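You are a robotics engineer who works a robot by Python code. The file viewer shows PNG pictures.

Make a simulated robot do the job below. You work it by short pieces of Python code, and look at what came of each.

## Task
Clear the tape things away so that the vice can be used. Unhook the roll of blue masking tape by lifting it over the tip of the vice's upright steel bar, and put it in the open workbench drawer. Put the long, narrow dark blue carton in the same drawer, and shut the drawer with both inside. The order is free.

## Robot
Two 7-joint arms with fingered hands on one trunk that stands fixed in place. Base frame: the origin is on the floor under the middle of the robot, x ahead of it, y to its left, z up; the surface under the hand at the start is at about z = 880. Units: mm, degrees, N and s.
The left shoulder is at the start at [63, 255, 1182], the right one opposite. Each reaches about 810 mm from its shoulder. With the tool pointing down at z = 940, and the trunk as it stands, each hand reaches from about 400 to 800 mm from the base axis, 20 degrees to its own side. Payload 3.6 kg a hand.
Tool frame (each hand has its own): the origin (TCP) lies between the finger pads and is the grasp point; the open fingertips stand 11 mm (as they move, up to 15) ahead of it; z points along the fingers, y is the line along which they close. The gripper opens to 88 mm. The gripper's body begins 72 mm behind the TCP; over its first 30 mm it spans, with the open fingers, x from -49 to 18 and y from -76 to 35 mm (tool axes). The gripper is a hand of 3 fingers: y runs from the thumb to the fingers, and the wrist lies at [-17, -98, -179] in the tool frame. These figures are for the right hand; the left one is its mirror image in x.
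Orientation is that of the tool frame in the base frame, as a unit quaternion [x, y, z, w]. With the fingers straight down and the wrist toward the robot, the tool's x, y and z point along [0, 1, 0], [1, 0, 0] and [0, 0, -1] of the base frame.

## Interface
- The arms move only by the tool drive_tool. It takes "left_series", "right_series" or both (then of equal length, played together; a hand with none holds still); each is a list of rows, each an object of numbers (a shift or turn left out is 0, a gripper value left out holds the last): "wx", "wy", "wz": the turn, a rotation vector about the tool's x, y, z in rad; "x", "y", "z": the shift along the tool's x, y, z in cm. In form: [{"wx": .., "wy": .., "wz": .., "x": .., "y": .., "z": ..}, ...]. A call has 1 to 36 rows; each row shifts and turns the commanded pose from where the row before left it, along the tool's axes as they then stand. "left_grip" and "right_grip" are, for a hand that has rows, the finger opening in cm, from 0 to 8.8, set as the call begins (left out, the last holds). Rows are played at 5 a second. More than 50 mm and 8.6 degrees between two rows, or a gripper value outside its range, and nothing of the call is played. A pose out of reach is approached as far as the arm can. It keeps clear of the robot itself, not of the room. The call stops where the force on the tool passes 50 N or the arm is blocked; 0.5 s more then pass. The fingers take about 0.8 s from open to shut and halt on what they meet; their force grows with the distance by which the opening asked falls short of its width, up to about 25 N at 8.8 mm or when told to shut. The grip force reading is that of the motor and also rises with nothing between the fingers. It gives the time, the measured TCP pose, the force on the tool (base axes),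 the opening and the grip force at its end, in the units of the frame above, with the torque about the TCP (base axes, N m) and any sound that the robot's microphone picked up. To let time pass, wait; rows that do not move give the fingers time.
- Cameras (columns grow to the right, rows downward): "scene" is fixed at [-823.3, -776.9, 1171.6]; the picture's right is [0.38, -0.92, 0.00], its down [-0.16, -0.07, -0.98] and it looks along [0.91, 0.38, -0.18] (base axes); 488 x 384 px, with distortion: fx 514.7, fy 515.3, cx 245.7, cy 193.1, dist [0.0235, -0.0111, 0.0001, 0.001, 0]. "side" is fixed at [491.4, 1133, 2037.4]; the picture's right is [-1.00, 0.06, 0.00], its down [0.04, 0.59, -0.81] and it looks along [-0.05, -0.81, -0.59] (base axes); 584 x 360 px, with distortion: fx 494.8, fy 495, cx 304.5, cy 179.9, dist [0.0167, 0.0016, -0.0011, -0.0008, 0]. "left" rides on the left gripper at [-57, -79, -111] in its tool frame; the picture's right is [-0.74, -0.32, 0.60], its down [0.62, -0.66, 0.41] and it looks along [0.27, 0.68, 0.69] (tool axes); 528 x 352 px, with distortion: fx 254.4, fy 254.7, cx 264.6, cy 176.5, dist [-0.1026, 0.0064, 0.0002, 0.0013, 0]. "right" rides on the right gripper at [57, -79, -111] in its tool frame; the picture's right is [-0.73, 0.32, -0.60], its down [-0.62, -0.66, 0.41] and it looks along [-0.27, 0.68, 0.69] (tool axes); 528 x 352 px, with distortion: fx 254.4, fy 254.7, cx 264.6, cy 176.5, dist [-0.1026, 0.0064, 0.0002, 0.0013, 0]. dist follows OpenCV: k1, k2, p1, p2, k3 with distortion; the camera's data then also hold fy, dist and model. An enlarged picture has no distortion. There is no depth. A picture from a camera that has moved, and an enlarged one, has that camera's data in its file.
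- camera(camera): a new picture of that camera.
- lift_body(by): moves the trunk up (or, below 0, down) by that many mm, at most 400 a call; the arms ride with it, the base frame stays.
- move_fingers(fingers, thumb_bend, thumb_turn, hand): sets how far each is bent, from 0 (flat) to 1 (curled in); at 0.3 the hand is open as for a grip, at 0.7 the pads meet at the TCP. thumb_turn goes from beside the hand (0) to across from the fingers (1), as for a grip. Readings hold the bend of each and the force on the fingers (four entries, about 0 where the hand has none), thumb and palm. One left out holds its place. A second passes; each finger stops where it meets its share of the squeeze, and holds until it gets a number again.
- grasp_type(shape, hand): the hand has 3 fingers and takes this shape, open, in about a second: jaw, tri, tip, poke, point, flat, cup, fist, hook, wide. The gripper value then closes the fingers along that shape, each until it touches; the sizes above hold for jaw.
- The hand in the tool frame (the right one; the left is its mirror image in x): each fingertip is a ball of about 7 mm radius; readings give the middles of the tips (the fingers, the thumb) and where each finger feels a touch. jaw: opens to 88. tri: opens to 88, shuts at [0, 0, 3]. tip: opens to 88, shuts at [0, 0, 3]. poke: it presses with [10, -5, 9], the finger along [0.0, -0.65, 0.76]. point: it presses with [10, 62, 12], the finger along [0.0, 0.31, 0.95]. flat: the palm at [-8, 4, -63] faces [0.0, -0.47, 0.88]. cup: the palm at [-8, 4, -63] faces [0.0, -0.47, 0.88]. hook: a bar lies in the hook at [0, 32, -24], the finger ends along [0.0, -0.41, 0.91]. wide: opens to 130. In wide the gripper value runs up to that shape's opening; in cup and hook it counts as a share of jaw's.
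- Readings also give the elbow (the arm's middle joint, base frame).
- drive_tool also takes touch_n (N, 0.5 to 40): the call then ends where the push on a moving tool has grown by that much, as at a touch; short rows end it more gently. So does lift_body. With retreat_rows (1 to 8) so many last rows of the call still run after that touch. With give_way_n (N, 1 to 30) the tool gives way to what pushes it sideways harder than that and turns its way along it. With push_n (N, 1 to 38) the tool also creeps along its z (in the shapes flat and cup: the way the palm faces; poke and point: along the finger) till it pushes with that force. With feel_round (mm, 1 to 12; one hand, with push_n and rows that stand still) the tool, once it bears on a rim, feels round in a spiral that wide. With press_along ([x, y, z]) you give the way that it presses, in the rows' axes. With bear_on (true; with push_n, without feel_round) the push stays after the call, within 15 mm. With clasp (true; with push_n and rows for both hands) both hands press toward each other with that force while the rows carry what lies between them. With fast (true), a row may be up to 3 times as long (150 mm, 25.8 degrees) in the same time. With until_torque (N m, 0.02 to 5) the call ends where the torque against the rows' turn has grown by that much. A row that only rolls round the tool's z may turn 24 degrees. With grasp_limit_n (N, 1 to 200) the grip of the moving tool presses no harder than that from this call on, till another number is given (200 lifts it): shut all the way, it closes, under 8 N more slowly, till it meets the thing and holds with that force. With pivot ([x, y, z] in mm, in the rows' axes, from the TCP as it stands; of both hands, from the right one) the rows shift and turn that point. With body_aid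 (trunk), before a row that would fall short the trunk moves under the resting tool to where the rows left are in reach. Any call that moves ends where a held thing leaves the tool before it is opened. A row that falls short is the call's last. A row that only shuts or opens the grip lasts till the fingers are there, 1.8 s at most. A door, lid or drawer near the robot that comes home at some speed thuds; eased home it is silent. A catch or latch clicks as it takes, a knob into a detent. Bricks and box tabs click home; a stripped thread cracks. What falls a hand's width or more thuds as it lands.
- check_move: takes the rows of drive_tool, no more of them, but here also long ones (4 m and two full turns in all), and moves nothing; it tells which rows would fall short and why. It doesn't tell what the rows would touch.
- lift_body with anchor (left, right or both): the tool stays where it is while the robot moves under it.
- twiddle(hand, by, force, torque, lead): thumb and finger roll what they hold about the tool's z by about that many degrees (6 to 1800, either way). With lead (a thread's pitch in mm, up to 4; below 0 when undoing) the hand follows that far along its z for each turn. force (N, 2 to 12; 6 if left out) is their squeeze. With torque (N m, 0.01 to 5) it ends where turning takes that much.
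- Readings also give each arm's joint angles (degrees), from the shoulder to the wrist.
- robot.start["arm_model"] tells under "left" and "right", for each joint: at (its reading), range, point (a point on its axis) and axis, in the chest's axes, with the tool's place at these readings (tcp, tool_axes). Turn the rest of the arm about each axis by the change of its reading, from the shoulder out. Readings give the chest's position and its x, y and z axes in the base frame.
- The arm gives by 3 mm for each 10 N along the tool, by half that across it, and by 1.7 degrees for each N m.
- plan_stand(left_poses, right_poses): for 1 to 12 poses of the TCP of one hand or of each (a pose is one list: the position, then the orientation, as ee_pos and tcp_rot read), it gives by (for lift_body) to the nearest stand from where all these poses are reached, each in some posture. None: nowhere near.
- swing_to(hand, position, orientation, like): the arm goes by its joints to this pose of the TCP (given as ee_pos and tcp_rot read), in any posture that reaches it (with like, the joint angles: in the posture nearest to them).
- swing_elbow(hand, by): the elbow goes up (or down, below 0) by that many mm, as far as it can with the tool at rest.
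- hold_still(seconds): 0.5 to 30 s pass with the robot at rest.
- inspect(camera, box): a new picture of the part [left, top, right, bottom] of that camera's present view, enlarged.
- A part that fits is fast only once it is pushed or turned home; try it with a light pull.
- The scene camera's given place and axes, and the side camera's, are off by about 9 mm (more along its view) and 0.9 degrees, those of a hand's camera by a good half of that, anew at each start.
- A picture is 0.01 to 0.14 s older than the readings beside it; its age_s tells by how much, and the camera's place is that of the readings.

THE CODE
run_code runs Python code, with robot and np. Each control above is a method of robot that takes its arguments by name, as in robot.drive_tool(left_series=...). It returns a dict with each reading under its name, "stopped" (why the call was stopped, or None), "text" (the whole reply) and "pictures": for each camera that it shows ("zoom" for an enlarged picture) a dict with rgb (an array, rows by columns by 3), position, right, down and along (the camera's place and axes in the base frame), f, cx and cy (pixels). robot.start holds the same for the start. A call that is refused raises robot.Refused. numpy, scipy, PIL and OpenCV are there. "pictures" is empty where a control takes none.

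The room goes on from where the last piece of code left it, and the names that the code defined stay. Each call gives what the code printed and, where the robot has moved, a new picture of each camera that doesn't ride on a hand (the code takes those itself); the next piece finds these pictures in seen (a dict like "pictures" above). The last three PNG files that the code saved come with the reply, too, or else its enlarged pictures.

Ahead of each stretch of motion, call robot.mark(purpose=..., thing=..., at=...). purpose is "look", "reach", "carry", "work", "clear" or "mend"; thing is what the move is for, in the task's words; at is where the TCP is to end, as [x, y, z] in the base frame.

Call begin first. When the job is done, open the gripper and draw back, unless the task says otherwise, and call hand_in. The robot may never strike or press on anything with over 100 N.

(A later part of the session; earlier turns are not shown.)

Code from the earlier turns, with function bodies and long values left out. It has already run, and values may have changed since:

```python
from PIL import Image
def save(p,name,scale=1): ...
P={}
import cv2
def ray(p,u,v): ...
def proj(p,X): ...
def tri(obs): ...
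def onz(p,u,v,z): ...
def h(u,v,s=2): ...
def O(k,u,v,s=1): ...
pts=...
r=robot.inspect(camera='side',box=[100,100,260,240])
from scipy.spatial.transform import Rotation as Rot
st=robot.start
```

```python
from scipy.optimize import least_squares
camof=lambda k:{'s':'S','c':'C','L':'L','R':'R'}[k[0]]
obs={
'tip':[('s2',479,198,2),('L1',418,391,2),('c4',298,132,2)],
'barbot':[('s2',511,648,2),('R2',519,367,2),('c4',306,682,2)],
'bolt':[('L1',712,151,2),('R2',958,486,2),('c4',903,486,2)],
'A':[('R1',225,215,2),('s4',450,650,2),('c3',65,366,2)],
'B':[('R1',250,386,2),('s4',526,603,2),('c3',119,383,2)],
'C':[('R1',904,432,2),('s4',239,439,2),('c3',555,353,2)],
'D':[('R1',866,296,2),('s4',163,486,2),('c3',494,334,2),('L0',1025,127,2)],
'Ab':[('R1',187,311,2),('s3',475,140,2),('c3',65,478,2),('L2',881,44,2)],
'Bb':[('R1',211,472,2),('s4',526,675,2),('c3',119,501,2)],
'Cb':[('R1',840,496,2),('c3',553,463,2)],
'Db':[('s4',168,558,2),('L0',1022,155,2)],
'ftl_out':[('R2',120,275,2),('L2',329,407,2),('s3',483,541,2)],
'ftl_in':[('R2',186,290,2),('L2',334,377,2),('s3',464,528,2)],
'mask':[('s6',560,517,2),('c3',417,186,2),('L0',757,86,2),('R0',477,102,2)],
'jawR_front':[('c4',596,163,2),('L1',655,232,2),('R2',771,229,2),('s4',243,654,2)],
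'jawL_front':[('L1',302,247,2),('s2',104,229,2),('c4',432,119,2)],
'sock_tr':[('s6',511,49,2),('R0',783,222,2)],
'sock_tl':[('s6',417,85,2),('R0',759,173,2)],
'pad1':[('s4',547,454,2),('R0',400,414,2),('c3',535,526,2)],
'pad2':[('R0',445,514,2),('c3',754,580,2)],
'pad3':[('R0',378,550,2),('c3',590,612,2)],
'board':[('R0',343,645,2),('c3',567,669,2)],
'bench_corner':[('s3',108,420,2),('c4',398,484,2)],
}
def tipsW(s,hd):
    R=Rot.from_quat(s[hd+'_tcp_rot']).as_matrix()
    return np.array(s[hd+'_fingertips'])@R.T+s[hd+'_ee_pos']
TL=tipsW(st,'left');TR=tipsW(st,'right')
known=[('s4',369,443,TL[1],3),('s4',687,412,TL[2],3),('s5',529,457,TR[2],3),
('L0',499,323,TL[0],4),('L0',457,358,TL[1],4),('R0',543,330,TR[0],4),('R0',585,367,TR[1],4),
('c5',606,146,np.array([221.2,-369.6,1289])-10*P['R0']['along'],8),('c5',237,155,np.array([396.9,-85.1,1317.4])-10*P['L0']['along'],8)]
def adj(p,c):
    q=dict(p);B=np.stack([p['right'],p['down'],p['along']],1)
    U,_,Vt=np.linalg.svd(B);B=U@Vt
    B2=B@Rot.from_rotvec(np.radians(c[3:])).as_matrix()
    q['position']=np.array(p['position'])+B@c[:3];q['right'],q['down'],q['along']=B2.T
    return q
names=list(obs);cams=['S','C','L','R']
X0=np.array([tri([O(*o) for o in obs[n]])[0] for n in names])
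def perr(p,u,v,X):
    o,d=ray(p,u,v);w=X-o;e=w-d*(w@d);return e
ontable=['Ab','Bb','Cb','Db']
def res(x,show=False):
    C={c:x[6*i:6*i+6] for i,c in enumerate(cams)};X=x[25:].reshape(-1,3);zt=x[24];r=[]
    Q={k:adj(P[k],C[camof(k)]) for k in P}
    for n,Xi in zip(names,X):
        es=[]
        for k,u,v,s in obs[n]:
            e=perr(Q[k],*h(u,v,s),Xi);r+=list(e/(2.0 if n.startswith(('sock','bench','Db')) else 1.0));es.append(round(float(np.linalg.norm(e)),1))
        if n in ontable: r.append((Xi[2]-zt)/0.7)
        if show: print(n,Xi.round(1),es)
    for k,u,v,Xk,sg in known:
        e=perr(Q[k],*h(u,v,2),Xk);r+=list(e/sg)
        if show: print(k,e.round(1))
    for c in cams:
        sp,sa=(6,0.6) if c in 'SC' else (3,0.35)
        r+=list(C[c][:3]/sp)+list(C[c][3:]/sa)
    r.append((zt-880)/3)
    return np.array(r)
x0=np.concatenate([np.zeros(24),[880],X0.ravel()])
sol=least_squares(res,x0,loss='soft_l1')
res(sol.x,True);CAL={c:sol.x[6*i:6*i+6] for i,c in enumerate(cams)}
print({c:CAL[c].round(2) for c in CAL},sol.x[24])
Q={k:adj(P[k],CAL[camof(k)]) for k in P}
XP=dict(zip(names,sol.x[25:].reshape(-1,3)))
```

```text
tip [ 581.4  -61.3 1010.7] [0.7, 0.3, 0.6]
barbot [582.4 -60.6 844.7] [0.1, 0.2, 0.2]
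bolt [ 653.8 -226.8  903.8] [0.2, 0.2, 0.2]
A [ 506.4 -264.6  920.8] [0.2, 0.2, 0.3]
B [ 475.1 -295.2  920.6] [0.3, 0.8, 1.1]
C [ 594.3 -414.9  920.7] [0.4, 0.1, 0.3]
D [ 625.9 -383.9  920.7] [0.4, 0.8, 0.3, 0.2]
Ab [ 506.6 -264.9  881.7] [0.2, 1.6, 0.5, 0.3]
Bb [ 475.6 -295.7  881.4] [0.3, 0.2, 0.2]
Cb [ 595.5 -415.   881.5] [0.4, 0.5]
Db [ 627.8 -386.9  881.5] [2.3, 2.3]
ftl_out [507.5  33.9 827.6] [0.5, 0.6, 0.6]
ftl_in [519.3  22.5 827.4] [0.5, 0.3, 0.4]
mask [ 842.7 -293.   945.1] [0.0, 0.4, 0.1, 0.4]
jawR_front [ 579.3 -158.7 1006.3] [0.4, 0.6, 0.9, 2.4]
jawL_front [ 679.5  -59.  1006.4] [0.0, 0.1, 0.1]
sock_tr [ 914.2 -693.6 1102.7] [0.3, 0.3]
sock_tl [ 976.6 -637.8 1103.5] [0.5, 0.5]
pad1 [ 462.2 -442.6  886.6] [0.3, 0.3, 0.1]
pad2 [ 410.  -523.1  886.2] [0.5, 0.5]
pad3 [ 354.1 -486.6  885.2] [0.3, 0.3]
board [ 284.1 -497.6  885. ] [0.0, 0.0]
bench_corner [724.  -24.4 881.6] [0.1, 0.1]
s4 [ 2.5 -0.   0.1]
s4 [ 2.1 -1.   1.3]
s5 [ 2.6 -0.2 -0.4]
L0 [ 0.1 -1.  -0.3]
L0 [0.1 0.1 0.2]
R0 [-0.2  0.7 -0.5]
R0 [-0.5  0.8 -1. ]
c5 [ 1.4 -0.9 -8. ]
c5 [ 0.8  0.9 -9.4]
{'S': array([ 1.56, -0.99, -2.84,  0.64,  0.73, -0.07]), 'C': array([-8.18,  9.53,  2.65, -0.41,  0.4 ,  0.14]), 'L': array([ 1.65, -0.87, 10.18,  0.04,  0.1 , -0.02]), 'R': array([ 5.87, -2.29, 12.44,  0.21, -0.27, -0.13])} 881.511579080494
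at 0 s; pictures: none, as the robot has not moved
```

```python
U=np.array([1,-1,0])/2**.5; V=np.array([1,1,0])/2**.5; Z=np.array([0,0,1.])
def uv(X): X=np.array(X,float); return np.stack([X@U,X@V,X@Z],-1).round(1)
def W(u,v,z): return U*u+V*v+Z*z
ring={'out_top':[('s2',[(358,335),(572,183),(785,335),(572,492),(420,228),(720,225),(420,445),(720,449)]),('L1',[(297,505),(445,361),(420,649),(340,400),(330,600)]),('c4',[(380,210),(200,263),(280,197)]),('R2',[(500,138),(600,90),(300,75)])],
'in_top':[('s2',[(428,335),(572,231),(715,335),(572,440)]),('L1',[(334,505),(430,599),(525,500)]),('c4',[(66,245),(316,216),(200,246)]),('R2',[(470,100),(400,88)])],
'out_bot':[('s2',[(572,557),(450,525),(700,522)]),('L1',[(597,515),(540,625)]),('c4',[(100,351),(250,335),(385,292)]),('R2',[(500,208),(300,160),(200,78)])]}
def circ(c,n,r,N=720):
    a=np.cross(n,[0,1,0]);a/=np.linalg.norm(a);b=np.cross(n,a);t=np.linspace(0,2*np.pi,N)
    return c+r*(np.outer(np.cos(t),a)+np.outer(np.sin(t),b))
def rres(x):
    c=x[:3];n=np.array([x[3],x[4],1]);n/=np.linalg.norm(n);r=[]
    for nm,(cc,rr) in {'out_top':(c,x[5]),'in_top':(c,x[6]),'out_bot':(c-n*x[7],x[5])}.items():
        C=circ(cc,n,rr,2000)
        for k,L in ring[nm]:
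            for u,v in L:
                o,d=ray(Q[k],*h(u,v));r.append(np.linalg.norm(np.cross(C-o,d),axis=1).min())
    return np.array(r)
s=least_squares(rres,[555,-40,980,-0.1,0.1,55,38,24],diff_step=1e-3,x_scale=[1,1,1,.02,.02,1,1,1]);print(s.x.round(3),s.fun.round(1))
RING=s.x;rn=np.array([s.x[3],s.x[4],1]);rn/=np.linalg.norm(rn);print('top centre uv',uv(s.x[:3]),'normal',rn@U,rn@V,rn[2])
for n in XP: print(n,uv(XP[n]))
def T(*os): 
    X,e=tri([(Q[k],)+h(u,v,s) for k,u,v,s in os]);return uv(X),e
print('floor FL',T(('R2',266,505,2),('L2',416,382,2)))
print('wall top inner FL',T(('R2',234,378,2),('L2',378,372,2)))
print('front bottom left', [uv(onz(Q['s3'],*h(487,671),z)) for z in (680,690,700,710)])
print('front top right',uv(onz(Q['c2'],198,207,827.5)),uv(onz(Q['c2'],181,209,827.5)))
print('spots',T(('L2',1030,332,2),('s3',630,322,2),('R3',237,340,2)),T(('L2',820,177,2),('s3',487,328,2)))
print('bench edge',[uv(onz(Q['R3'],*h(*p),881.5)) for p in [(322,150),(395,600)]],[uv(onz(Q['s3'],*h(*p),881.5)) for p in [(300,300),(600,90)]])
```

```text
[ 5.58211e+02 -3.64710e+01  9.83574e+02 -7.30000e-02  7.60000e-02
  5.56460e+01  3.76460e+01  2.49980e+01] [0.1 0.3 0.5 0.3 0.3 0.5 0.1 0.5 0.2 0.3 0.1 0.8 0.1 1.2 1.9 0.1 0.7 0.4
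 2.8 0.3 0.3 0.1 0.3 0.4 0.  0.1 1.  0.2 0.3 0.2 0.3 0.1 1.  0.2 0.1 1.1
 0.2 0.4 0.1 0.5 2.1 0.6]
top centre uv [420.5 368.9 983.6] normal -0.10459308619565583 0.0020384545678953816 0.9945130119928259
tip [ 454.5  367.8 1010.7]
barbot [454.7 369.  844.7]
bolt [622.7 301.9 903.8]
A [545.1 171.  920.8]
B [544.7 127.1 920.6]
C [713.6 126.9 920.7]
D [714.  171.1 920.7]
Ab [545.5 170.9 881.7]
Bb [545.4 127.2 881.4]
Cb [714.5 127.6 881.5]
Db [717.5 170.4 881.5]
ftl_out [334.9 382.9 827.6]
ftl_in [351.4 383.1 827.4]
mask [803.1 388.7 945.1]
jawR_front [ 521.8  297.4 1006.3]
jawL_front [ 522.2  438.8 1006.4]
sock_tr [1136.9  155.9 1102.7]
sock_tl [1141.6  239.6 1103.5]
pad1 [639.7  13.9 886.6]
pad2 [659.8 -80.  886.2]
pad3 [594.5 -93.7 885.2]
board [ 552.8 -151.   885. ]
bench_corner [529.2 494.7 881.6]
floor FL (array([364.4, 363.7, 728.1]), [0.6, 0.6])
wall top inner FL (array([362. , 367.6, 801. ]), [0.2, 0.2])
front bottom left [array([355.8, 364.7, 680. ]), array([349.9, 370.5, 690. ]), array([343.9, 376.3, 700. ]), array([337.9, 382. , 710. ])]
front top right [ 349.7 -246.4  827.5] [ 333.8 -245.4  827.5]
spots (array([457.4, 114.8, 740.8]), [8.0, 4.0, 5.5]) (array([535.7, 176.1, 724.1]), [0.4, 0.4])
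bench edge [array([521.3, 262.5, 881.5]), array([ 529.1, -154.3,  881.5])] [array([520.7, 350.7, 881.5]), array([521.1,  75. , 881.5])]
at 0 s; pictures: none, as the robot has not moved
```

```python
r=robot.inspect(camera='scene',box=[170,205,290,340]); P['c6']=r['pictures']['zoom']
r=robot.inspect(camera='scene',box=[290,220,488,384]); P['c7']=r['pictures']['zoom']
r=robot.inspect(camera='side',box=[290,160,400,290]); P['s7']=r['pictures']['zoom']
for k in ['c6','c7','s7']: save(P[k],k+'.png',2); Q[k]=adj(P[k],CAL[camof(k)])
```

```text
at 0 s; pictures: c6.png, c7.png, s7.png
```

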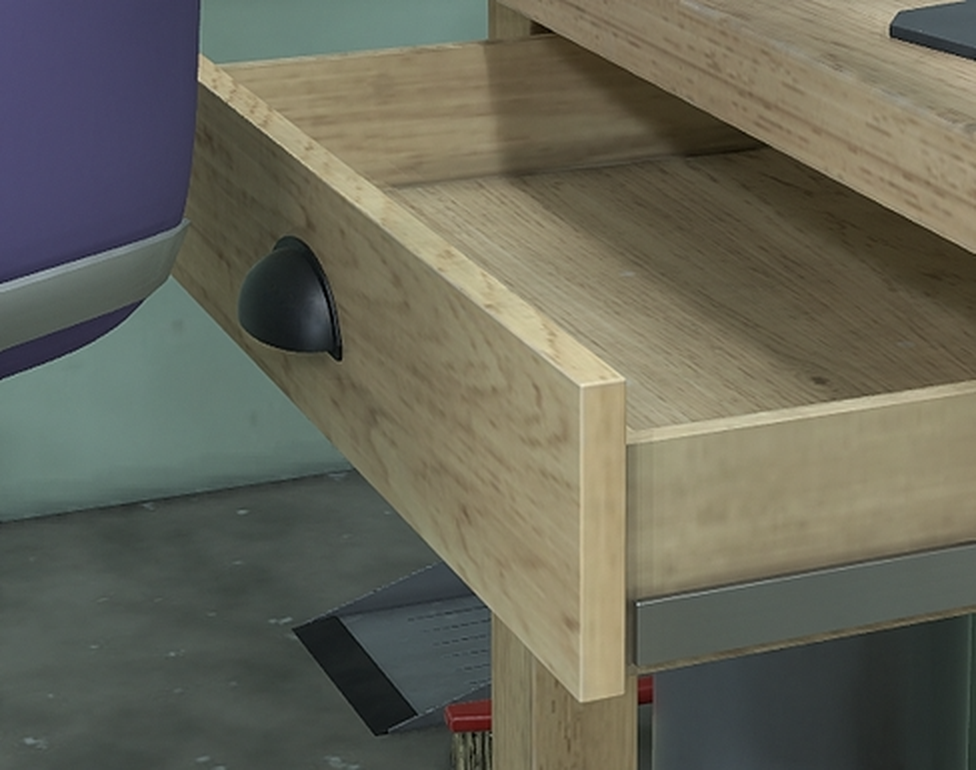

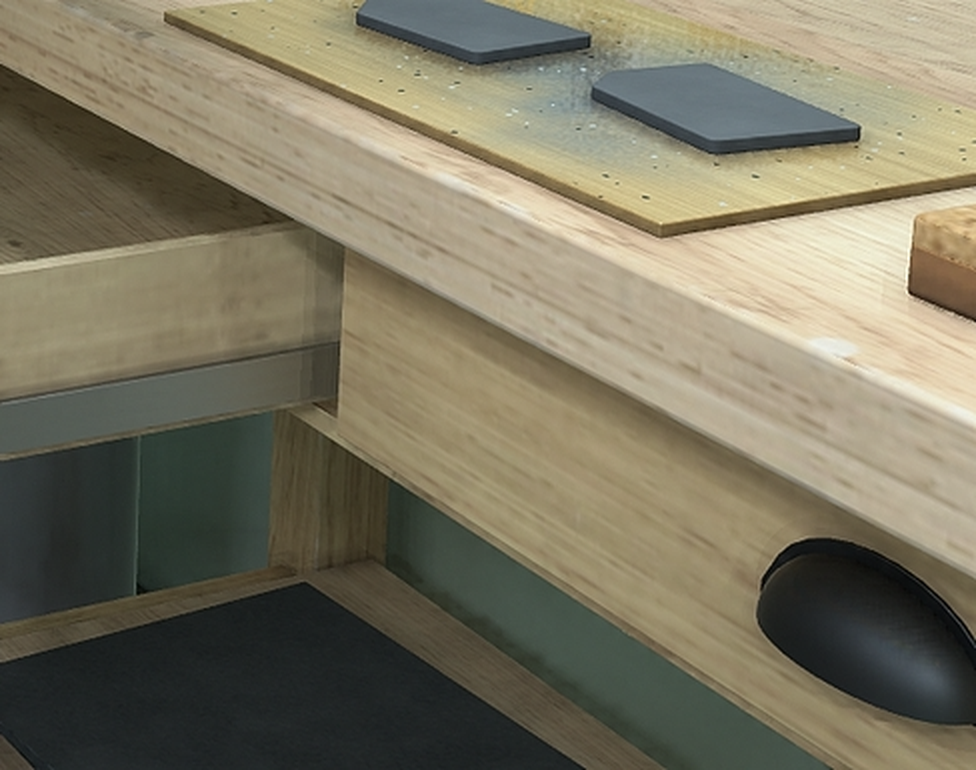

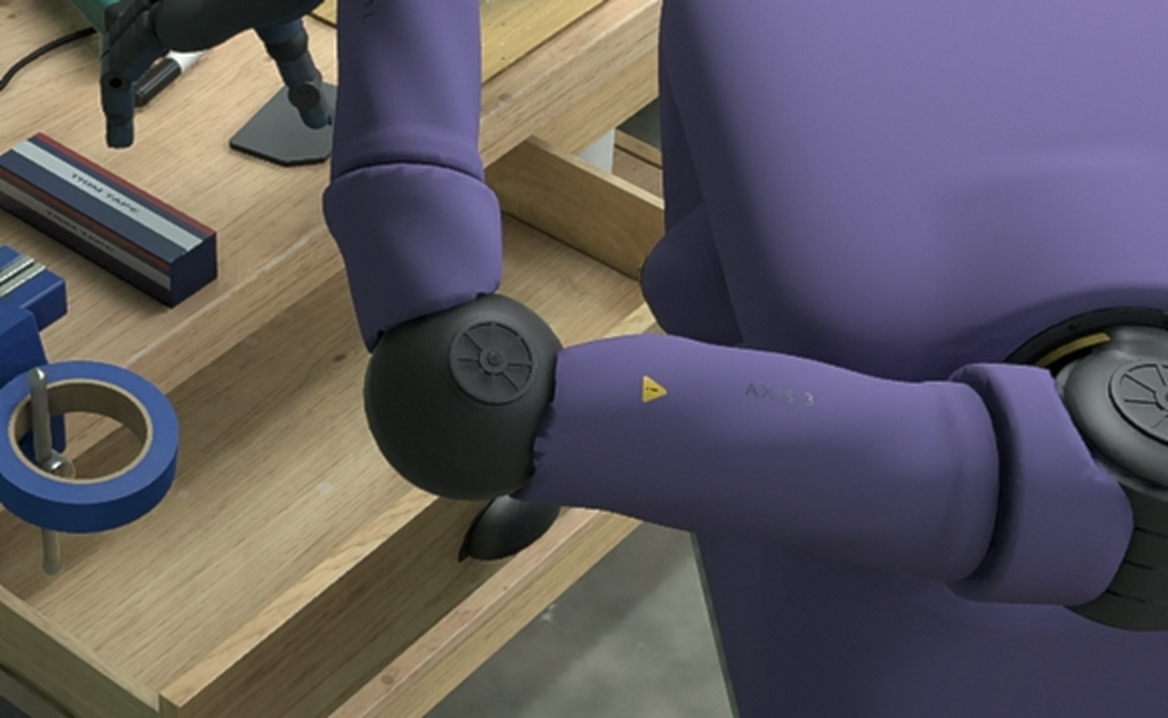

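```python
print('vice top front R',T(('c4',472,156,2),('s2',467,82,2),('L1',531,298,2),('R2',685,137,2)))
print('vice bot front R',T(('c4',401,472,2),('R2',588,317,2),('L1',580,437,2)))
def onplane(p,u,v,n,dv):
    o,d=ray(p,u,v);return uv(o+d*(dv-o@n)/(d@n))
print('vice profile',[onplane(Q['c4'],*h(*p),V,332) for p in [(472,156),(432,290),(400,350),(400,470)]])
print('neighbour front',[onplane(Q['c7'],*h(*p),Z,z) for p in [(341,442),(830,768)] for z in (712,)], onplane(Q['c7'],*h(343,250),V,-260), onplane(Q['c7'],*h(341,442),V,-260))
print('front right',[onplane(Q['c6'],*h(*p),U,334.5) for p in [(583,386),(583,701),(290,237),(340,360)]],onplane(Q['c6'],*h(240,315),V,68), onplane(Q['c6'],*h(626,432),U,351))
print('bench corner',T(('s3',108,420,2),('c4',398,484,2)),T(('s3',115,476,2),('c4',398,625,2)))
print('bench edge L',[onplane(Q['L2'],*h(*p),Z,881.5) for p in [(600,76),(1000,88)]],[onplane(Q['L2'],*h(*p),U,527) for p in [(600,105),(1000,130)]])
print('bench edge C',[onplane(Q['c7'],*h(*p),Z,881.5) for p in [(450,185),(970,422)]],[onplane(Q['c7'],*h(*p),U,527) for p in [(343,245),(970,565)]])
def Rtool(yaw,pitch=0,roll=0):
    # yaw: heading of tool y from +x; pitch>0: fingers tilt toward the heading
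    B=np.array([[0,1,0],[1,0,0],[0,0,-1.]]).T
    return Rot.from_euler('z',yaw,degrees=True)*Rot.from_euler('y',-pitch,degrees=True)*Rot.from_euler('x',roll,degrees=True)*Rot.from_matrix(B)
def rows_from(p0,R0,poses):
    rows=[];p=np.array(p0,float);R=R0
    for q,S in poses:
        d=R.inv().apply(np.array(q)-p)/10;w=(R.inv()*S).as_rotvec()
        rows.append(dict(x=float(d[0]),y=float(d[1]),z=float(d[2]),wx=float(w[0]),wy=float(w[1]),wz=float(w[2])));p=np.array(q,float);R=S
    return rows
cur=st
def pose(hd): return np.array(cur[hd+'_ee_pos'],float),Rot.from_quat(cur[hd+'_tcp_rot'])
def check(hd,poses):
    r=robot.check_move(**{hd+'_series':rows_from(*pose(hd),poses)});print(r['text']);return r
print(Rtool(-45,6).as_matrix().round(2))
r=check('left',[(W(375,369,1040),Rtool(-45,6)),(W(375,369,968),Rtool(-45,6)),(W(378,369,1045),Rtool(-45,0)),(W(390,220,1030),Rtool(-45,0)),(W(405,220,805),Rtool(-45,0)),(W(440,220,741),Rtool(-45,0)),(W(430,220,880),Rtool(-45,0))])
print(r.keys())
r=check('right',[(W(629,149,1000),Rtool(45)),(W(629,149,903),Rtool(45)),(W(629,149,980),Rtool(45)),(W(440,0,950),Rtool(-45)),(W(440,0,749),Rtool(-45)),(W(440,0,880),Rtool(-45))])
```

```text
vice top front R (array([ 496.7,  333.6, 1005. ]), [0.6, 0.8, 1.2, 1.1])
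vice bot front R (array([474.5, 336.4, 912. ]), [0.4, 0.8, 0.5])
vice profile [array([ 496.3,  332. , 1005.7]), array([483.4, 332. , 966.8]), array([473.2, 332. , 949.5]), array([472.7, 332. , 913.8])]
neighbour front [array([ 575.6, -274. ,  712. ]), array([ 571.3, -564.5,  712. ])] [ 582.6 -260.   796.8] [ 585.7 -260.   704.6]
front right [array([ 334.5, -243.7,  826.5]), array([ 334.5, -243.4,  711.6]), array([334.5,  91.4, 788.5]), array([334.5,  22.5, 752.6])] [303.9  68.  763. ] [ 351.  -242.7  807.3]
bench corner (array([529.2, 494.7, 881.6]), [0.1, 0.1]) (array([529.3, 495.5, 834.7]), [0.7, 0.7])
bench edge L [array([526. , 265.3, 881.5]), array([527.3, 140.5, 881.5])] [array([527. , 268.2, 838.8]), array([527. , 132.6, 836.9])]
bench edge C [array([ 517.5, -416.1,  881.5]), array([ 516.7, -654.3,  881.5])] [array([ 527. , -337.3,  831.5]), array([ 527. , -649.9,  833.7])]
[[ 0.71  0.7   0.07]
 [ 0.71 -0.7  -0.07]
 [ 0.    0.1  -0.99]]
every row is in reach
left fingertips at the last pose, as now bent (base frame): [[487.0, -190.0, 877.0], [501.0, -176.0, 878.0], [422.0, -111.0, 879.0]]
dict_keys(['stopped', 'text', 'every row is in reach', 'left fingertips at the last pose, as now bent (base frame)', 'pictures'])
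right hand would fall short: row 4, 5, 6 (row 4: joint 4 at its end (1 is at the shoulder); short by 86.0 mm and 32.0 degrees; the last pose is in reach with the trunk moved by 50.0 mm; with body_aid the robot looks for a place from which the rows are in reach)
right fingertips at the last pose, as now bent (base frame): [[352.0, -339.0, 879.0], [338.0, -353.0, 879.0], [273.0, -274.0, 881.0]]
at 0 s; pictures: scene, side
```

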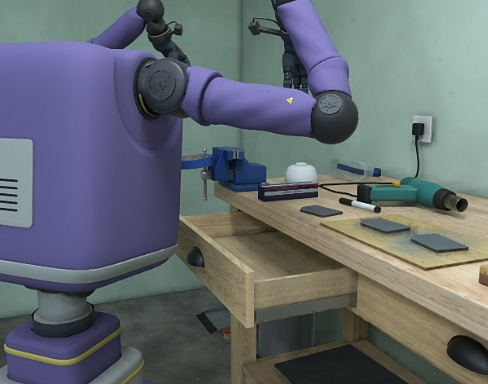

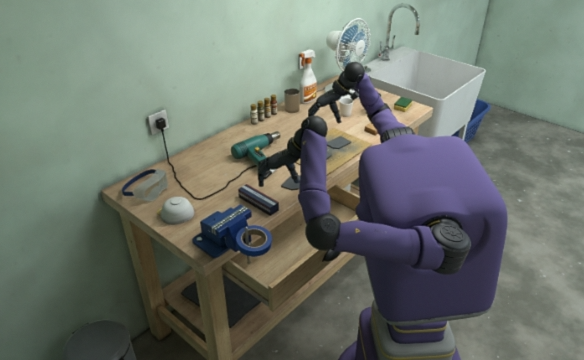

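```python
def state(hd):
    p,R=pose(hd);B=Rot.from_matrix(np.array([[0,1,0],[1,0,0],[0,0,-1.]]).T)
    a=(R*B.inv()).as_euler('ZYX',degrees=True)
    return np.array([p@U,p@V,p[2],a[0],-a[1],a[2]])
def topose(s): return W(*s[:3]),Rtool(*s[3:6])
def plan(s0,wps,rad=30,step=38,astep=6.5,n=None,ramp=3):
    pts=[np.array(s0,float)]+[np.array(list(w)+[0]*(6-len(w)),float) for w in wps]
    rads=[rad]*len(pts) if np.isscalar(rad) else [0]+list(rad)+[0]
    D=[pts[0]]
    for i in range(1,len(pts)-1):
        a,b,c=pts[i-1:i+2];la=np.linalg.norm((b-a)[:3]);lc=np.linalg.norm((c-b)[:3])
        A=b+(a-b)*min(.5,rads[i]/max(la,1e-6));C=b+(c-b)*min(.5,rads[i]/max(lc,1e-6))
        D+=list(np.linspace(D[-1],A,20)[1:])
        D+=[(1-t)**2*A+2*t*(1-t)*b+t*t*C for t in np.linspace(0,1,20)[1:]]
    D+=list(np.linspace(D[-1],pts[-1],20)[1:]);D=np.array(D);d=np.diff(D,axis=0)
    c=np.concatenate([[0],np.cumsum(np.maximum(np.linalg.norm(d[:,:3],axis=1)/step,np.linalg.norm(d[:,3:],axis=1)/astep)+1e-9)])
    def prof(N): return np.array([min(1,(i+1)/(ramp+.5),(N-i)/(ramp+.5)) for i in range(N)])
    if n is None:
        n=1
        while prof(n).sum()<c[-1]: n+=1
    w=np.cumsum(prof(n));w=w/w[-1]*c[-1]
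    return np.stack([np.interp(w,c,D[:,j]) for j in range(6)],1)
def rows(hd,S): return rows_from(*pose(hd),[topose(s) for s in S])
def show(r,hd):
    print('stopped:',r['stopped'],'| t',r.get('clock'))
    print(hd,'uvz/ypr',state(hd).round(1),'F',r[hd+'_wrist_force'],'T',r[hd+'_torque'],'w',r[hd+'_gripper_width'],'grip',r[hd+'_finger_force'],r[hd+'_finger forces'])
    print(' joints',r[hd+'_joint angles'],'elbow uvz',uv(r[hd+'_elbow']),'chest',r.get('chest position'))
def go(hd,S,grip=None,**kw):
    global cur
    a={hd+'_series':rows(hd,S) if not isinstance(S,list) else S}
    if grip is not None: a[hd+'_grip']=grip
    r=robot.drive_tool(**a,**kw);cur={**cur,**r};show(r,hd);return r
def chk(hd,wps):
    return check(hd,[topose(list(w)+[0]*(6-len(w))) for w in wps])
print(state('left').round(1),state('right').round(1))
for vv in (130,150):
  chk('right',[(629,149,1010,45),(629,149,903,45),(629,149,960,45),(540,140+vv-130,965,0),(440,vv,950,-45),(440,vv-20,860,-45),(440,70,800,-45),(440,70,749,-45),(440,70,800,-45),(440,vv-20,880,-45),(470,vv-20,960,-30),(560,0,1060,0)])
for vv,zz,th in [(290,755,35),(300,745,40),(280,750,35),(300,735,45)]:
  print(vv,zz,th)
  chk('left',[(375,369,1040,-45,6),(390,235,1030,-45,0),(440,235,741,-45,0),(420,235,870,-45,0),(270,vv,880,-45,th),(265,vv,zz,-45,th),(400,vv,zz,-45,th),(535,vv,zz,-45,th)])
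```

```text
[ 3.5770e+02  3.1750e+02  1.2069e+03  0.0000e+00 -2.0000e-01  0.0000e+00] [ 515.7  -89.3 1177.6    0.    -0.     0. ]
right hand would fall short: row 6, 7, 8, 9, 10 (row 6: joint 1, 2 at its end (1 is at the shoulder); short by 36.0 mm and 0.0 degrees; another posture of the arm reaches the last pose; with body_aid the robot looks for a place from which the rows are in reach)
right fingertips at the last pose, as now bent (base frame): [[445.0, -384.0, 1059.0], [445.0, -404.0, 1059.0], [343.0, -394.0, 1061.0]]
right hand would fall short: row 6, 7, 8, 9, 10 (row 6: joint 1, 2 at its end (1 is at the shoulder); short by 68.0 mm and 0.0 degrees; another posture of the arm reaches the last pose; with body_aid the robot looks for a place from which the rows are in reach)
right fingertips at the last pose, as now bent (base frame): [[445.0, -384.0, 1059.0], [445.0, -404.0, 1059.0], [343.0, -394.0, 1061.0]]
290 755 35
every row is in reach
left fingertips at the last pose, as now bent (base frame): [[606.0, -209.0, 783.0], [620.0, -195.0, 783.0], [553.0, -142.0, 726.0]]
300 745 40
left hand would fall short: row 8 (row 8: joint 7 at its end (1 is at the shoulder); short by 8.0 mm and 0.0 degrees; the last pose is in reach with the trunk moved by -100.0 mm; with body_aid the robot looks for a place from which the rows are in reach)
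left fingertips at the last pose, as now bent (base frame): [[611.0, -200.0, 776.0], [625.0, -186.0, 776.0], [562.0, -137.0, 712.0]]
280 750 35
every row is in reach
left fingertips at the last pose, as now bent (base frame): [[599.0, -216.0, 778.0], [613.0, -202.0, 778.0], [546.0, -149.0, 721.0]]
300 735 45
left hand would fall short: row 8 (row 8: joint 7 at its end (1 is at the shoulder); short by 25.0 mm and 0.0 degrees; the last pose is in reach with the trunk moved by -100.0 mm; with body_aid the robot looks for a place from which the rows are in reach)
left fingertips at the last pose, as now bent (base frame): [[609.0, -198.0, 770.0], [623.0, -184.0, 770.0], [565.0, -139.0, 699.0]]
at 0 s; pictures: scene, side
```

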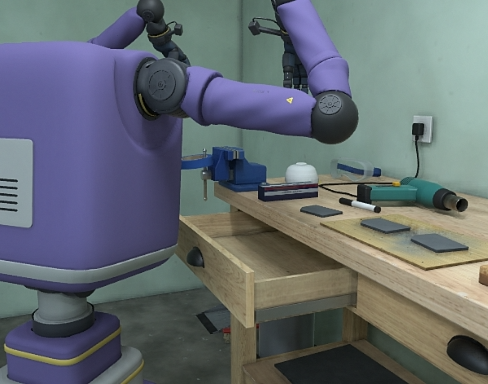

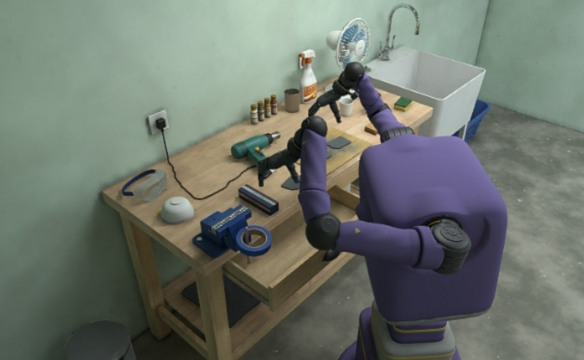

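```python
AM=st['arm_model']
def chest(s=None):
    s=s or cur
    return np.array(s['chest position'],float),np.array(s['chest axes'],float)
def fk(hd,q,dz=0):
    m=AM[hd];Rm=np.eye(3);t=np.zeros(3);pts=[]
    for i in range(7):
        a=np.array(m['axis'][i]);p=np.array(m['point'][i]);pts.append(Rm@p+t)
        Ri=Rot.from_rotvec(a/np.linalg.norm(a)*np.radians(q[i]-m['at'][i])).as_matrix()
        t=Rm@(p-Ri@p)+t;Rm=Rm@Ri
    c,A=chest();c=c+[0,0,dz]
    tcp=Rm@np.array(m['tcp'])+t;Rt=Rm@np.array(m['tool_axes']).T
    return A.T@tcp+c,A.T@Rt,np.array(pts)@A+c
for hd in ('left','right'):
    p,R,pts=fk(hd,st[hd+'_joint angles']);print(p.round(1),R.round(2).tolist(),pts[3].round(1),pts[5].round(1))
def iks(hd,s,dz=0,N=25,seed=0):
    p,R=topose(list(s)+[0]*(6-len(s)));rg=np.array(AM[hd]['range']);rs=np.random.RandomState(seed);out=[]
    for k in range(N):
        q0=rs.uniform(rg[:,0]*.8,rg[:,1]*.8);q0=np.clip(q0,rg[:,0]+1,rg[:,1]-1)
        f=lambda q:(lambda a:np.concatenate([a[0]-p,200*(Rot.from_matrix(a[1])*R.inv()).as_rotvec()]))(fk(hd,q,dz))
        r=least_squares(f,q0,bounds=(rg[:,0],rg[:,1]),max_nfev=40)
        if np.linalg.norm(r.fun)<2: out.append((r.x.round(0),fk(hd,r.x,dz)[2][3].round(0)))
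    return sorted(out,key=lambda o:o[1][2])
for s in [(629,149,903,45),(440,130,950,-45),(440,110,860,-45),(440,70,749,-45)]:
    print(s)
    for q,e in iks('right',s,N=12): print('  ',q,e)
```

```text
[ 473.9  -25.4 1207. ] [[-0.0, 1.0, 0.0], [1.0, 0.0, 0.0], [0.0, 0.0, -1.0]] [ 370.1  243.  1243. ] [ 375.7   -8.8 1385.8]
[ 298.3 -425.1 1178.8] [[-0.0, 1.0, 0.0], [1.0, 0.0, -0.0], [-0.0, 0.0, -1.0]] [  68.2 -563.2 1130.4] [ 200.2 -441.6 1357.6]
(629, 149, 903, 45)
   [  43.    6.   24.   88.   26. -108.  -58.] [ 268. -299.  947.]
   [ 48.  53. -35.  88.  78. -67. -27.] [ 215. -492. 1044.]
   [ 72. -20.  75.  88. 149. 106.  78.] [ 343. -173. 1065.]
   [ 58.  59. -53.  88.  87. -58. -26.] [ 217. -509. 1081.]
   [ 66.  61. -65.  88. -89.  53. 154.] [ 220. -514. 1103.]
   [ 81.  63. -87.  88.  99. -45. -27.] [ 226. -518. 1138.]
   [119.  -3. 145.  88.  96.  60.  50.] [ 360. -257. 1281.]
(440, 130, 950, -45)
   [  17.  -22.  -11.  136.  -55. -112.   18.] [ 144. -132.  903.]
   [  17.  -23.  -11.  136.  -55. -111.   17.] [ 142. -128.  905.]
   [  89.   44.  -94.  136. -127.  114.  -48.] [ 305. -451. 1145.]
   [  89.   44.  -94.  136.   53. -114.  132.] [ 305. -450. 1145.]
   [  90.   44.  -96.  136.   54. -113.  133.] [ 306. -450. 1152.]
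   [  91.   44.  -96.  136. -126.  113.  -47.] [ 306. -450. 1153.]
   [  92.   44.  -97.  136. -126.  112.  -46.] [ 307. -450. 1157.]
(440, 110, 860, -45)
   [   6.    3.  -19.  133.  -32. -111.   47.] [  91. -263.  868.]
   [   9.    9.  -23.  133.  -28. -114.   54.] [ 102. -292.  872.]
   [   2.  -10.  -12.  133.  -41. -102.   35.] [  71. -192.  873.]
   [  59.   47.  -82.  133. -153.  115.  -58.] [ 254. -460. 1041.]
   [  59.   47.  -82.  133. -153.  115.  -58.] [ 254. -461. 1042.]
(440, 70, 749, -45)
   [ -6.  17. -22. 123. -24. -92.  68.] [  26. -335.  880.]
   [ -3.  23. -27. 123. -20. -95.  74.] [  42. -365.  888.]
   [ -2.  25. -29. 123. -19. -96.  77.] [  49. -375.  892.]
   [-12. -23.   4. 123. -39. -69.  30.] [   0. -134.  898.]
   [ 51.  50. -95. 123.  13. -99. 128.] [ 219. -473. 1019.]
   [  58.   49. -102.  123. -164.   98.  -48.] [ 236. -470. 1034.]
   [  58.   49. -103.  123. -164.   98.  -47.] [ 237. -470. 1034.]
at 0 s; pictures: none, as the robot has not moved
```

```python
for dz in (100,130,160,190):
  for vv in (60,0):
    print('dz',dz,'v',vv)
    chk('right',[(629,149,1000,45),(629,149,903,45),(445,vv+20,960-dz,-35),(440,vv,900-dz,-45),(440,vv,749-dz,-45),(440,vv,920-dz,-45),(560,-60,1150-dz,0)])
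for s in [(440,60,920,-45),(440,60,749,-45)]:
    print(s)
    for q,e in iks('right',s,dz=160,N=14): print('  ',q,e,uv(e))
```

```text
dz 100 v 60
right hand would fall short: row 3, 4, 5, 6, 7 (row 3: joint 2, 5 at its end (1 is at the shoulder); short by 135.0 mm and 54.0 degrees; another posture of the arm reaches the last pose; with body_aid the robot looks for a place from which the rows are in reach)
right fingertips at the last pose, as now bent (base frame): [[403.0, -427.0, 1049.0], [403.0, -447.0, 1049.0], [301.0, -437.0, 1051.0]]
dz 100 v 0
right hand would fall short: row 3, 4, 5, 6, 7 (row 3: joint 2, 5 at its end (1 is at the shoulder); short by 137.0 mm and 48.0 degrees; another posture of the arm reaches the last pose; with body_aid the robot looks for a place from which the rows are in reach)
right fingertips at the last pose, as now bent (base frame): [[403.0, -427.0, 1049.0], [403.0, -447.0, 1049.0], [301.0, -437.0, 1051.0]]
dz 130 v 60
right hand would fall short: row 3, 4, 5, 6, 7 (row 3: joint 2, 5 at its end (1 is at the shoulder); short by 137.0 mm and 52.0 degrees; another posture of the arm reaches the last pose; with body_aid the robot looks for a place from which the rows are in reach)
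right fingertips at the last pose, as now bent (base frame): [[403.0, -427.0, 1019.0], [403.0, -447.0, 1019.0], [301.0, -437.0, 1021.0]]
dz 130 v 0
right hand would fall short: row 3, 4, 5, 6, 7 (row 3: joint 2, 5 at its end (1 is at the shoulder); short by 141.0 mm and 48.0 degrees; another posture of the arm reaches the last pose; with body_aid the robot looks for a place from which the rows are in reach)
right fingertips at the last pose, as now bent (base frame): [[403.0, -427.0, 1019.0], [403.0, -447.0, 1019.0], [301.0, -437.0, 1021.0]]
dz 160 v 60
right hand would fall short: row 3, 4, 5, 6, 7 (row 3: joint 2, 5 at its end (1 is at the shoulder); short by 144.0 mm and 52.0 degrees; another posture of the arm reaches the last pose; with body_aid the robot looks for a place from which the rows are in reach)
right fingertips at the last pose, as now bent (base frame): [[403.0, -427.0, 989.0], [403.0, -447.0, 989.0], [301.0, -437.0, 991.0]]
dz 160 v 0
right hand would fall short: row 3, 4, 5, 6, 7 (row 3: joint 2, 5 at its end (1 is at the shoulder); short by 148.0 mm and 48.0 degrees; another posture of the arm reaches the last pose; with body_aid the robot looks for a place from which the rows are in reach)
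right fingertips at the last pose, as now bent (base frame): [[403.0, -427.0, 989.0], [403.0, -447.0, 989.0], [301.0, -437.0, 991.0]]
dz 190 v 60
right hand would fall short: row 3, 4, 5, 6, 7 (row 3: joint 2, 5 at its end (1 is at the shoulder); short by 154.0 mm and 52.0 degrees; another posture of the arm reaches the last pose; with body_aid the robot looks for a place from which the rows are in reach)
right fingertips at the last pose, as now bent (base frame): [[403.0, -427.0, 959.0], [403.0, -447.0, 959.0], [301.0, -437.0, 961.0]]
dz 190 v 0
right hand would fall short: row 3, 4, 5, 6, 7 (row 3: joint 2, 5 at its end (1 is at the shoulder); short by 153.0 mm and 47.0 degrees; another posture of the arm reaches the last pose; with body_aid the robot looks for a place from which the rows are in reach)
right fingertips at the last pose, as now bent (base frame): [[403.0, -427.0, 959.0], [403.0, -447.0, 959.0], [301.0, -437.0, 961.0]]
(440, 60, 920, -45)
   [ -7.  19. -22. 127. -23. -94.  68.] [  22. -346. 1044.] [ 260.2 -229.1 1044. ]
   [-13. -13.  -1. 127. -36. -77.  37.] [ -10. -181. 1045.] [ 120.9 -135.1 1045. ]
   [-13. -18.   2. 127. -37. -74.  33.] [  -8. -158. 1051.] [ 106.1 -117.4 1051. ]
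   [   4.   36.  -38.  127.  -11. -100.   88.] [  75. -422. 1076.] [ 351.4 -245.4 1076. ]
   [  47.   52.  -90.  127.   12. -100.  125.] [ 204. -482. 1177.] [ 485.1 -196.6 1177. ]
   [  60.   51. -105.  127. -163.   98.  -46.] [ 236. -478. 1206.] [ 504.9 -171.1 1206. ]
(440, 60, 749, -45)
   [  -9.    5.  -14.   90.  145.   59. -106.] [  10. -277. 1032.] [ 202.9 -188.8 1032. ]
   [ -8.   9. -18.  90. -33. -62.  78.] [  16. -294. 1033.] [ 219.2 -196.6 1033. ]
   [ -9. -20.  14.  90. -43. -42.  47.] [  15. -155. 1047.] [ 120.2  -99.  1047. ]
   [  -8.  -21.   15.   90.  137.   41. -134.] [  16. -151. 1048.] [ 118.1  -95.5 1048. ]
   [ -8. -22.  17.  90. -44. -40.  44.] [  19. -145. 1050.] [ 116.   -89.1 1050. ]
   [ 22.  37. -74.  90.  -8. -77. 119.] [ 144. -417. 1085.] [ 396.7 -193.  1085. ]
   [  59.   30. -130.   90. -164.   74.  -25.] [ 278. -390. 1156.] [ 472.3  -79.2 1156. ]
at 0 s; pictures: scene, side
```

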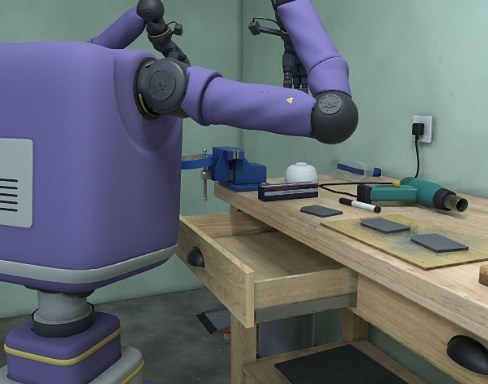

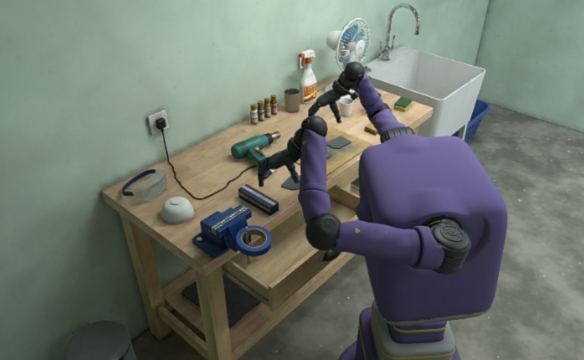

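```python
def sim(hd,q0,S,dz=0,wl=0.0,pr=1):
    q=np.array(q0,float);rg=np.array(AM[hd]['range']);out=[]
    for i,s in enumerate(S):
        p,R=topose(s);qp=q.copy()
        def f(x):
            a=fk(hd,x,dz);m=(x-rg.mean(1))/(np.ptp(rg,axis=1)/2)
            return np.concatenate([a[0]-p,200*(Rot.from_matrix(a[1])*R.inv()).as_rotvec(),0.02*(x-qp),wl*m**3])
        r=least_squares(f,np.clip(q,rg[:,0]+.01,rg[:,1]-.01),bounds=(rg[:,0],rg[:,1]),max_nfev=30);q=r.x;out.append(q)
        if i%pr==0 or i==len(S)-1: print(s.round(0)[:5],q.round(0),'elb',uv(fk(hd,q,dz)[2][3]).round(0),round(float(np.linalg.norm(r.fun[:6])),1))
    return q
S=plan(state('right'),[(629,149,1000,45),(629,149,903,45)])
q=sim('right',st['right_joint angles'],S,wl=0.15,pr=2)
S2=plan(S[-1],[(445,80,960-160,-35),(440,60,900-160,-45),(440,60,749-160,-45)])
q=sim('right',q,S2,wl=0.15,pr=2)
```

```text
[ 5.190e+02 -8.200e+01  1.172e+03  1.000e+00  0.000e+00] [  -3.   76.   63.  133.   94. -107.   31.] elb [ 446. -350. 1130.] 0.0
[ 538.  -43. 1143.    9.    0.] [ -7.  78.  55. 131.  91. -95.  25.] elb [ 448. -349. 1136.] 0.0
[ 563.   11. 1103.   19.    0.] [-14.  86.  43. 125.  91. -75.  15.] elb [ 459. -342. 1173.] 0.0
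[ 589.   64. 1063.   29.    0.] [-27. 101.  39. 115.  99. -54.   3.] elb [ 481. -307. 1231.] 0.0
[ 614.  118. 1023.   39.    0.] [-45. 114.  44. 101. 113. -42. -17.] elb [ 509. -242. 1255.] 0.0
[629. 149. 965.  45.   0.] [-60. 121.  49.  91. 122. -37. -32.] elb [ 527. -196. 1235.] 0.0
[629. 149. 913.  45.   0.] [-66. 123.  47.  89. 125. -30. -37.] elb [ 532. -183. 1218.] 0.0
[629. 149. 903.  45.   0.] [-66. 124.  45.  88. 128. -28. -40.] elb [ 532. -178. 1218.] 0.0
[625. 147. 901.  43.   0.] [-64. 124.  42.  90. 127. -25. -36.] elb [ 532. -178. 1223.] 0.0
[604. 140. 889.  34.   0.] [-53. 132.  21. 100. 124.  -8. -18.] elb [ 525. -154. 1268.] 0.0
[575. 129. 873.  22.   0.] [-48. 147.   4. 111. 152.  15. -24.] elb [ 506.  -91. 1310.] 0.0
[546. 118. 857.   9.   0.] [-50. 147.   2. 119. 164.  28. -26.] elb [ 510.  -88. 1301.] 14.3
[517. 107. 840.  -4.   0.] [-54. 147.   1. 125. 164.  41. -17.] elb [ 515.  -84. 1285.] 35.5
[488.  96. 824. -16.   0.] [-60. 147.   0. 129. 164.  53.  -9.] elb [ 522.  -77. 1261.] 57.1
[460.  85. 807. -29.   0.] [-66. 147.   1. 132. 164.  63.   0.] elb [ 527.  -72. 1232.] 78.6
[442.  67. 762. -41.   0.] [-66. 147.  -3. 131. 164.  55.  13.] elb [ 527.  -74. 1232.] 102.2
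[440.  60. 689. -45.   0.] [-66. 147.  -4. 125. 164.  41.  18.] elb [ 527.  -74. 1232.] 135.8
[440.  60. 621. -45.   0.] [-66. 147.  -4. 121. 164.  34.  19.] elb [ 528.  -74. 1232.] 181.8
[440.  60. 589. -45.   0.] [-66. 147.  -4. 120. 164.  31.  19.] elb [ 528.  -74. 1232.] 206.5
at 0 s; pictures: none, as the robot has not moved
```

```python
def iknear(hd,s,q0,dz=0):
    p,R=topose(list(s)+[0]*(6-len(s)));rg=np.array(AM[hd]['range'])
    f=lambda x:(lambda a:np.concatenate([a[0]-p,200*(Rot.from_matrix(a[1])*R.inv()).as_rotvec(),0.01*(x-q0)]))(fk(hd,x,dz))
    return least_squares(f,np.array(q0,float),bounds=(rg[:,0],rg[:,1])).x
for like in ([50,40,-15,95,60,-95,-35],[55,50,-35,95,75,-85,-30]):
    qh=iknear('right',(629,149,990,45),np.array(like,float));print('hover',qh.round(0))
    q0=np.array(st['right_joint angles'])
    for t in np.linspace(0,1,7):
        p,R,pts=fk('right',q0+(qh-q0)*t);print('  tcp',uv(p).round(0),'z-axis',R[:,2].round(2),'elb',uv(pts[3]).round(0),'wr',uv(pts[5]).round(0))
    q=sim('right',qh,plan([629,149,990,45,0,0],[(629,149,903,45)]),wl=.15,pr=10)
    dz=150
    S2=plan([629,149,903,45,0,0],[(445,80,960-dz,-35),(440,60,900-dz,-45),(440,60,749-dz,-45)])
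    q=sim('right',q,S2,wl=0.15,pr=2)
```

```text
hover [ 48.  38.  -9.  92.  65. -94. -27.]
  tcp [ 512.  -90. 1179.] z-axis [ 0. -0. -1.] elb [ 446. -350. 1130.] wr [ 454. -171. 1358.]
  tcp [ 550.  -82. 1155.] z-axis [ 0.01  0.08 -1.  ] elb [ 449. -335. 1095.] wr [ 507. -178. 1331.]
  tcp [ 584.  -63. 1122.] z-axis [ 0.    0.14 -0.99] elb [ 456. -310. 1063.] wr [ 557. -170. 1295.]
  tcp [ 611.  -28. 1084.] z-axis [-0.01  0.17 -0.99] elb [ 464. -276. 1037.] wr [ 600. -142. 1254.]
  tcp [ 628.   22. 1047.] z-axis [-0.02  0.16 -0.99] elb [ 474. -235. 1019.] wr [ 631.  -92. 1216.]
  tcp [ 633.   83. 1014.] z-axis [-0.02  0.1  -0.99] elb [ 483. -188. 1011.] wr [ 647.  -26. 1187.]
  tcp [629. 149. 990.] z-axis [ 0. -0. -1.] elb [ 490. -137. 1014.] wr [ 646.   51. 1169.]
[629. 149. 980.  45.   0.] [ 47.  38.  -9.  91.  65. -93. -28.] elb [ 488. -140. 1010.] 0.0
[629. 149. 903.  45.   0.] [ 38.  37. -10.  88.  62. -84. -34.] elb [ 466. -153.  982.] 0.0
[625. 147. 901.  43.   0.] [ 37.  37. -10.  90.  61. -84. -31.] elb [ 463. -157.  978.] 0.0
[604. 140. 890.  34.   0.] [ 30.  37.  -7. 100.  55. -81. -19.] elb [ 444. -177.  961.] 0.0
[575. 129. 876.  22.   0.] [ 21.  35.  -5. 111.  43. -81.  -3.] elb [ 415. -195.  939.] 0.0
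[546. 118. 861.   9.   0.] [ 13.  31.  -5. 120.  29. -83.  11.] elb [ 381. -204.  918.] 0.0
[517. 107. 846.  -4.   0.] [  7.  26.  -6. 126.  15. -87.  23.] elb [ 344. -206.  900.] 0.0
[488.  96. 832. -16.   0.] [  2.  20.  -9. 131.   0. -91.  33.] elb [ 304. -204.  885.] 0.0
[460.  85. 816. -29.   0.] [ -3.  15. -13. 133. -14. -94.  43.] elb [ 262. -199.  876.] 0.0
[442.  67. 772. -41.   0.] [ -9.  10. -15. 128. -25. -90.  54.] elb [ 221. -206.  875.] 0.0
[440.  60. 699. -45.   0.] [-11.   9. -15. 115. -29. -79.  64.] elb [ 206. -212.  877.] 0.0
[440.  60. 631. -45.   0.] [-10.   8. -16. 101. -32. -67.  71.] elb [ 208. -205.  875.] 0.0
[440.  60. 599. -45.   0.] [ -9.   8. -16.  93. -33. -62.  75.] elb [ 212. -197.  874.] 0.0
hover [ 54.  52. -29.  92.  78. -80. -23.]
  tcp [ 512.  -90. 1179.] z-axis [ 0. -0. -1.] elb [ 446. -350. 1130.] wr [ 454. -171. 1358.]
  tcp [ 543.  -69. 1157.] z-axis [-0.01  0.09 -1.  ] elb [ 453. -335. 1106.] wr [ 508. -165. 1334.]
  tcp [ 573.  -38. 1128.] z-axis [-0.02  0.15 -0.99] elb [ 463. -314. 1084.] wr [ 557. -147. 1301.]
  tcp [ 597.    2. 1095.] z-axis [-0.03  0.18 -0.98] elb [ 474. -286. 1068.] wr [ 597. -113. 1265.]
  tcp [ 613.   49. 1059.] z-axis [-0.04  0.17 -0.99] elb [ 487. -254. 1058.] wr [ 626.  -65. 1228.]
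  tcp [ 623.  100. 1024.] z-axis [-0.03  0.11 -0.99] elb [ 500. -219. 1056.] wr [ 642.   -9. 1196.]
  tcp [629. 149. 990.] z-axis [ 0. -0. -1.] elb [ 511. -182. 1062.] wr [ 646.   51. 1169.]
[629. 149. 980.  45.   0.] [ 53.  52. -29.  91.  78. -79. -23.] elb [ 509. -183. 1059.] 0.0
[629. 149. 903.  45.   0.] [ 45.  50. -30.  88.  76. -70. -28.] elb [ 494. -190. 1031.] 0.0
[625. 147. 901.  43.   0.] [ 44.  51. -30.  90.  74. -69. -25.] elb [ 492. -196. 1030.] 0.0
[604. 140. 890.  34.   0.] [ 37.  53. -29. 100.  66. -65. -10.] elb [ 483. -219. 1024.] 0.0
[575. 129. 876.  22.   0.] [ 29.  55. -26. 111.  52. -65.  12.] elb [ 467. -241. 1014.] 0.0
[546. 118. 861.   9.   0.] [ 21.  53. -25. 120.  37. -70.  31.] elb [ 449. -252.  996.] 0.0
[517. 107. 846.  -4.   0.] [ 15.  49. -25. 126.  23. -79.  47.] elb [ 426. -253.  972.] 0.0
[488.  96. 832. -16.   0.] [ 11.  43. -27. 131.  10. -89.  59.] elb [ 400. -248.  947.] 0.0
[460.  85. 816. -29.   0.] [  7.  37. -30. 133.  -2. -98.  68.] elb [ 370. -239.  923.] 0.0
[442.  67. 772. -41.   0.] [  2.  32. -33. 128. -13. -99.  79.] elb [ 335. -242.  907.] 0.0
[440.  60. 699. -45.   0.] [ -1.  30. -35. 115. -18. -89.  87.] elb [ 314. -244.  901.] 0.0
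[440.  60. 631. -45.   0.] [ -1.  27. -37. 101. -21. -77.  92.] elb [ 304. -231.  893.] 0.0
[440.  60. 599. -45.   0.] [  0.  25. -38.  93. -23. -72.  95.] elb [ 299. -221.  888.] 0.0
at 0 s; pictures: none, as the robot has not moved
```

```python
robot.mark(purpose='reach',thing='dark blue carton',at=W(629.3,149,903).round(1).tolist())
qh=iknear('right',(629.3,149,985,45),np.array([52,46,-20,92,72,-87,-25.]))
p,R=topose([629.3,149,985,45,0,0])
r=robot.swing_to(hand='right',position=p.tolist(),orientation=R.as_quat().tolist(),like=qh.tolist());cur={**cur,**r};show(r,'right');print(r['text'])
def snap(cam,k,box=None,sv=True):
    r=robot.camera(camera=cam) if box is None else robot.inspect(camera=cam,box=box)
    P[k]=r['pictures'][cam if box is None else 'zoom'];Q[k]=adj(P[k],CAL[camof(k)])
    if sv: save(P[k],k+'.png',2)
def overlay(k,lines,name=None):
    im=cv2.resize(np.asarray(P[k]['rgb']).astype('uint8'),None,fx=2,fy=2,interpolation=cv2.INTER_CUBIC).copy()
    for L in lines:
        L=np.array(L,float);D=np.concatenate([np.linspace(a,b,8) for a,b in zip(L[:-1],L[1:])]) if len(L)>1 else L
        pp=proj(Q[k],D)*2+.5
        if len(L)>1: cv2.polylines(im,[(pp*16).astype(np.int32)],False,(0,255,0),1,cv2.LINE_AA,4)
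        else: cv2.circle(im,tuple(int(round(x)) for x in pp[0]),4,(255,0,0),1)
    Image.fromarray(im).save((name or k)+'.png')
snap('right','R4',sv=False)
overlay('R4',[[XP[n] for n in 'ABCDA'],[XP['Ab'],XP['A']],[XP['B'],XP['Bb'],XP['Cb'],XP['C']],[XP['bolt']],[XP['tip']],[XP['mask']]])
dz=150
chk('right',[(629,149,903,45),(445,80,960-dz,-35),(440,60,900-dz,-45),(440,60,749-dz,-45),(440,60,920-dz,-45),(560,-20,1100-dz,0)])
```

```text
stopped: None | t 3.9
right uvz/ypr [6.291e+02 1.480e+02 9.848e+02 4.520e+01 1.000e-01 0.000e+00] F [0.2, -0.5, 0.5] T [0.0, -0.02, 0.01] w 87.7 grip 0.0 [0.0, 0.0, 0.0, 0.0, 0.0, 0.0]
 joints [49.5, 46.1, -18.9, 92.3, 72.4, -86.2, -24.3] elbow uvz [ 502.8 -168.6 1037.3] chest [46.4, -1.5, 1183.1]
clock: 3.9
left_ee_pos: [477.0, -28.2, 1206.7]
left_tcp_rot: [0.707, 0.707, -0.001, -0.001]
left_wrist_force: [0.2, 0.4, -1.3]
left_torque: [-0.01, 0.01, -0.05]
left_gripper_width: 87.6
left_finger_force: 0.1
left_shape: jaw
left_bend: [0.3, 0.3, 0.97]
left_finger forces: [0.1, 0.0, 0.1, 0.0, 0.1, 0.0]
left_fingertips: [[-10.5, 50.9, 3.6], [10.3, 51.6, 2.8], [0.0, -51.0, 0.7]]
left_joint angles: [105.3, 2.4, -61.0, 92.6, 59.9, -115.6, 75.8]
left_elbow: [368.9, 242.1, 1242.5]
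right_ee_pos: [549.5, -340.2, 984.8]
right_tcp_rot: [0.381, 0.925, 0.001, 0.0]
right_wrist_force: [0.2, -0.5, 0.5]
right_torque: [0.0, -0.02, 0.01]
right_gripper_width: 87.7
right_finger_force: 0.0
right_shape: jaw
right_bend: [0.3, 0.3, 0.97]
right_finger forces: [0.0, 0.0, 0.0, 0.0, 0.0, 0.0]
right_fingertips: [[10.3, 50.5, 2.5], [-9.7, 51.0, 3.8], [-0.2, -50.7, 1.2]]
right_joint angles: [49.5, 46.1, -18.9, 92.3, 72.4, -86.2, -24.3]
right_elbow: [236.3, -474.8, 1037.3]
trunk travel left (down, up): [-325.0, 432.0]
chest position: [46.4, -1.5, 1183.1]
chest axes: [[0.9935, 0.0002, -0.1137], [0.0, 1.0, 0.0012], [0.1137, -0.0012, 0.9935]]
every row is in reach
right fingertips at the last pose, as now bent (base frame): [[433.0, -399.0, 947.0], [433.0, -419.0, 947.0], [331.0, -409.0, 950.0]]
at 4 s; pictures: scene, side, R4.png
```

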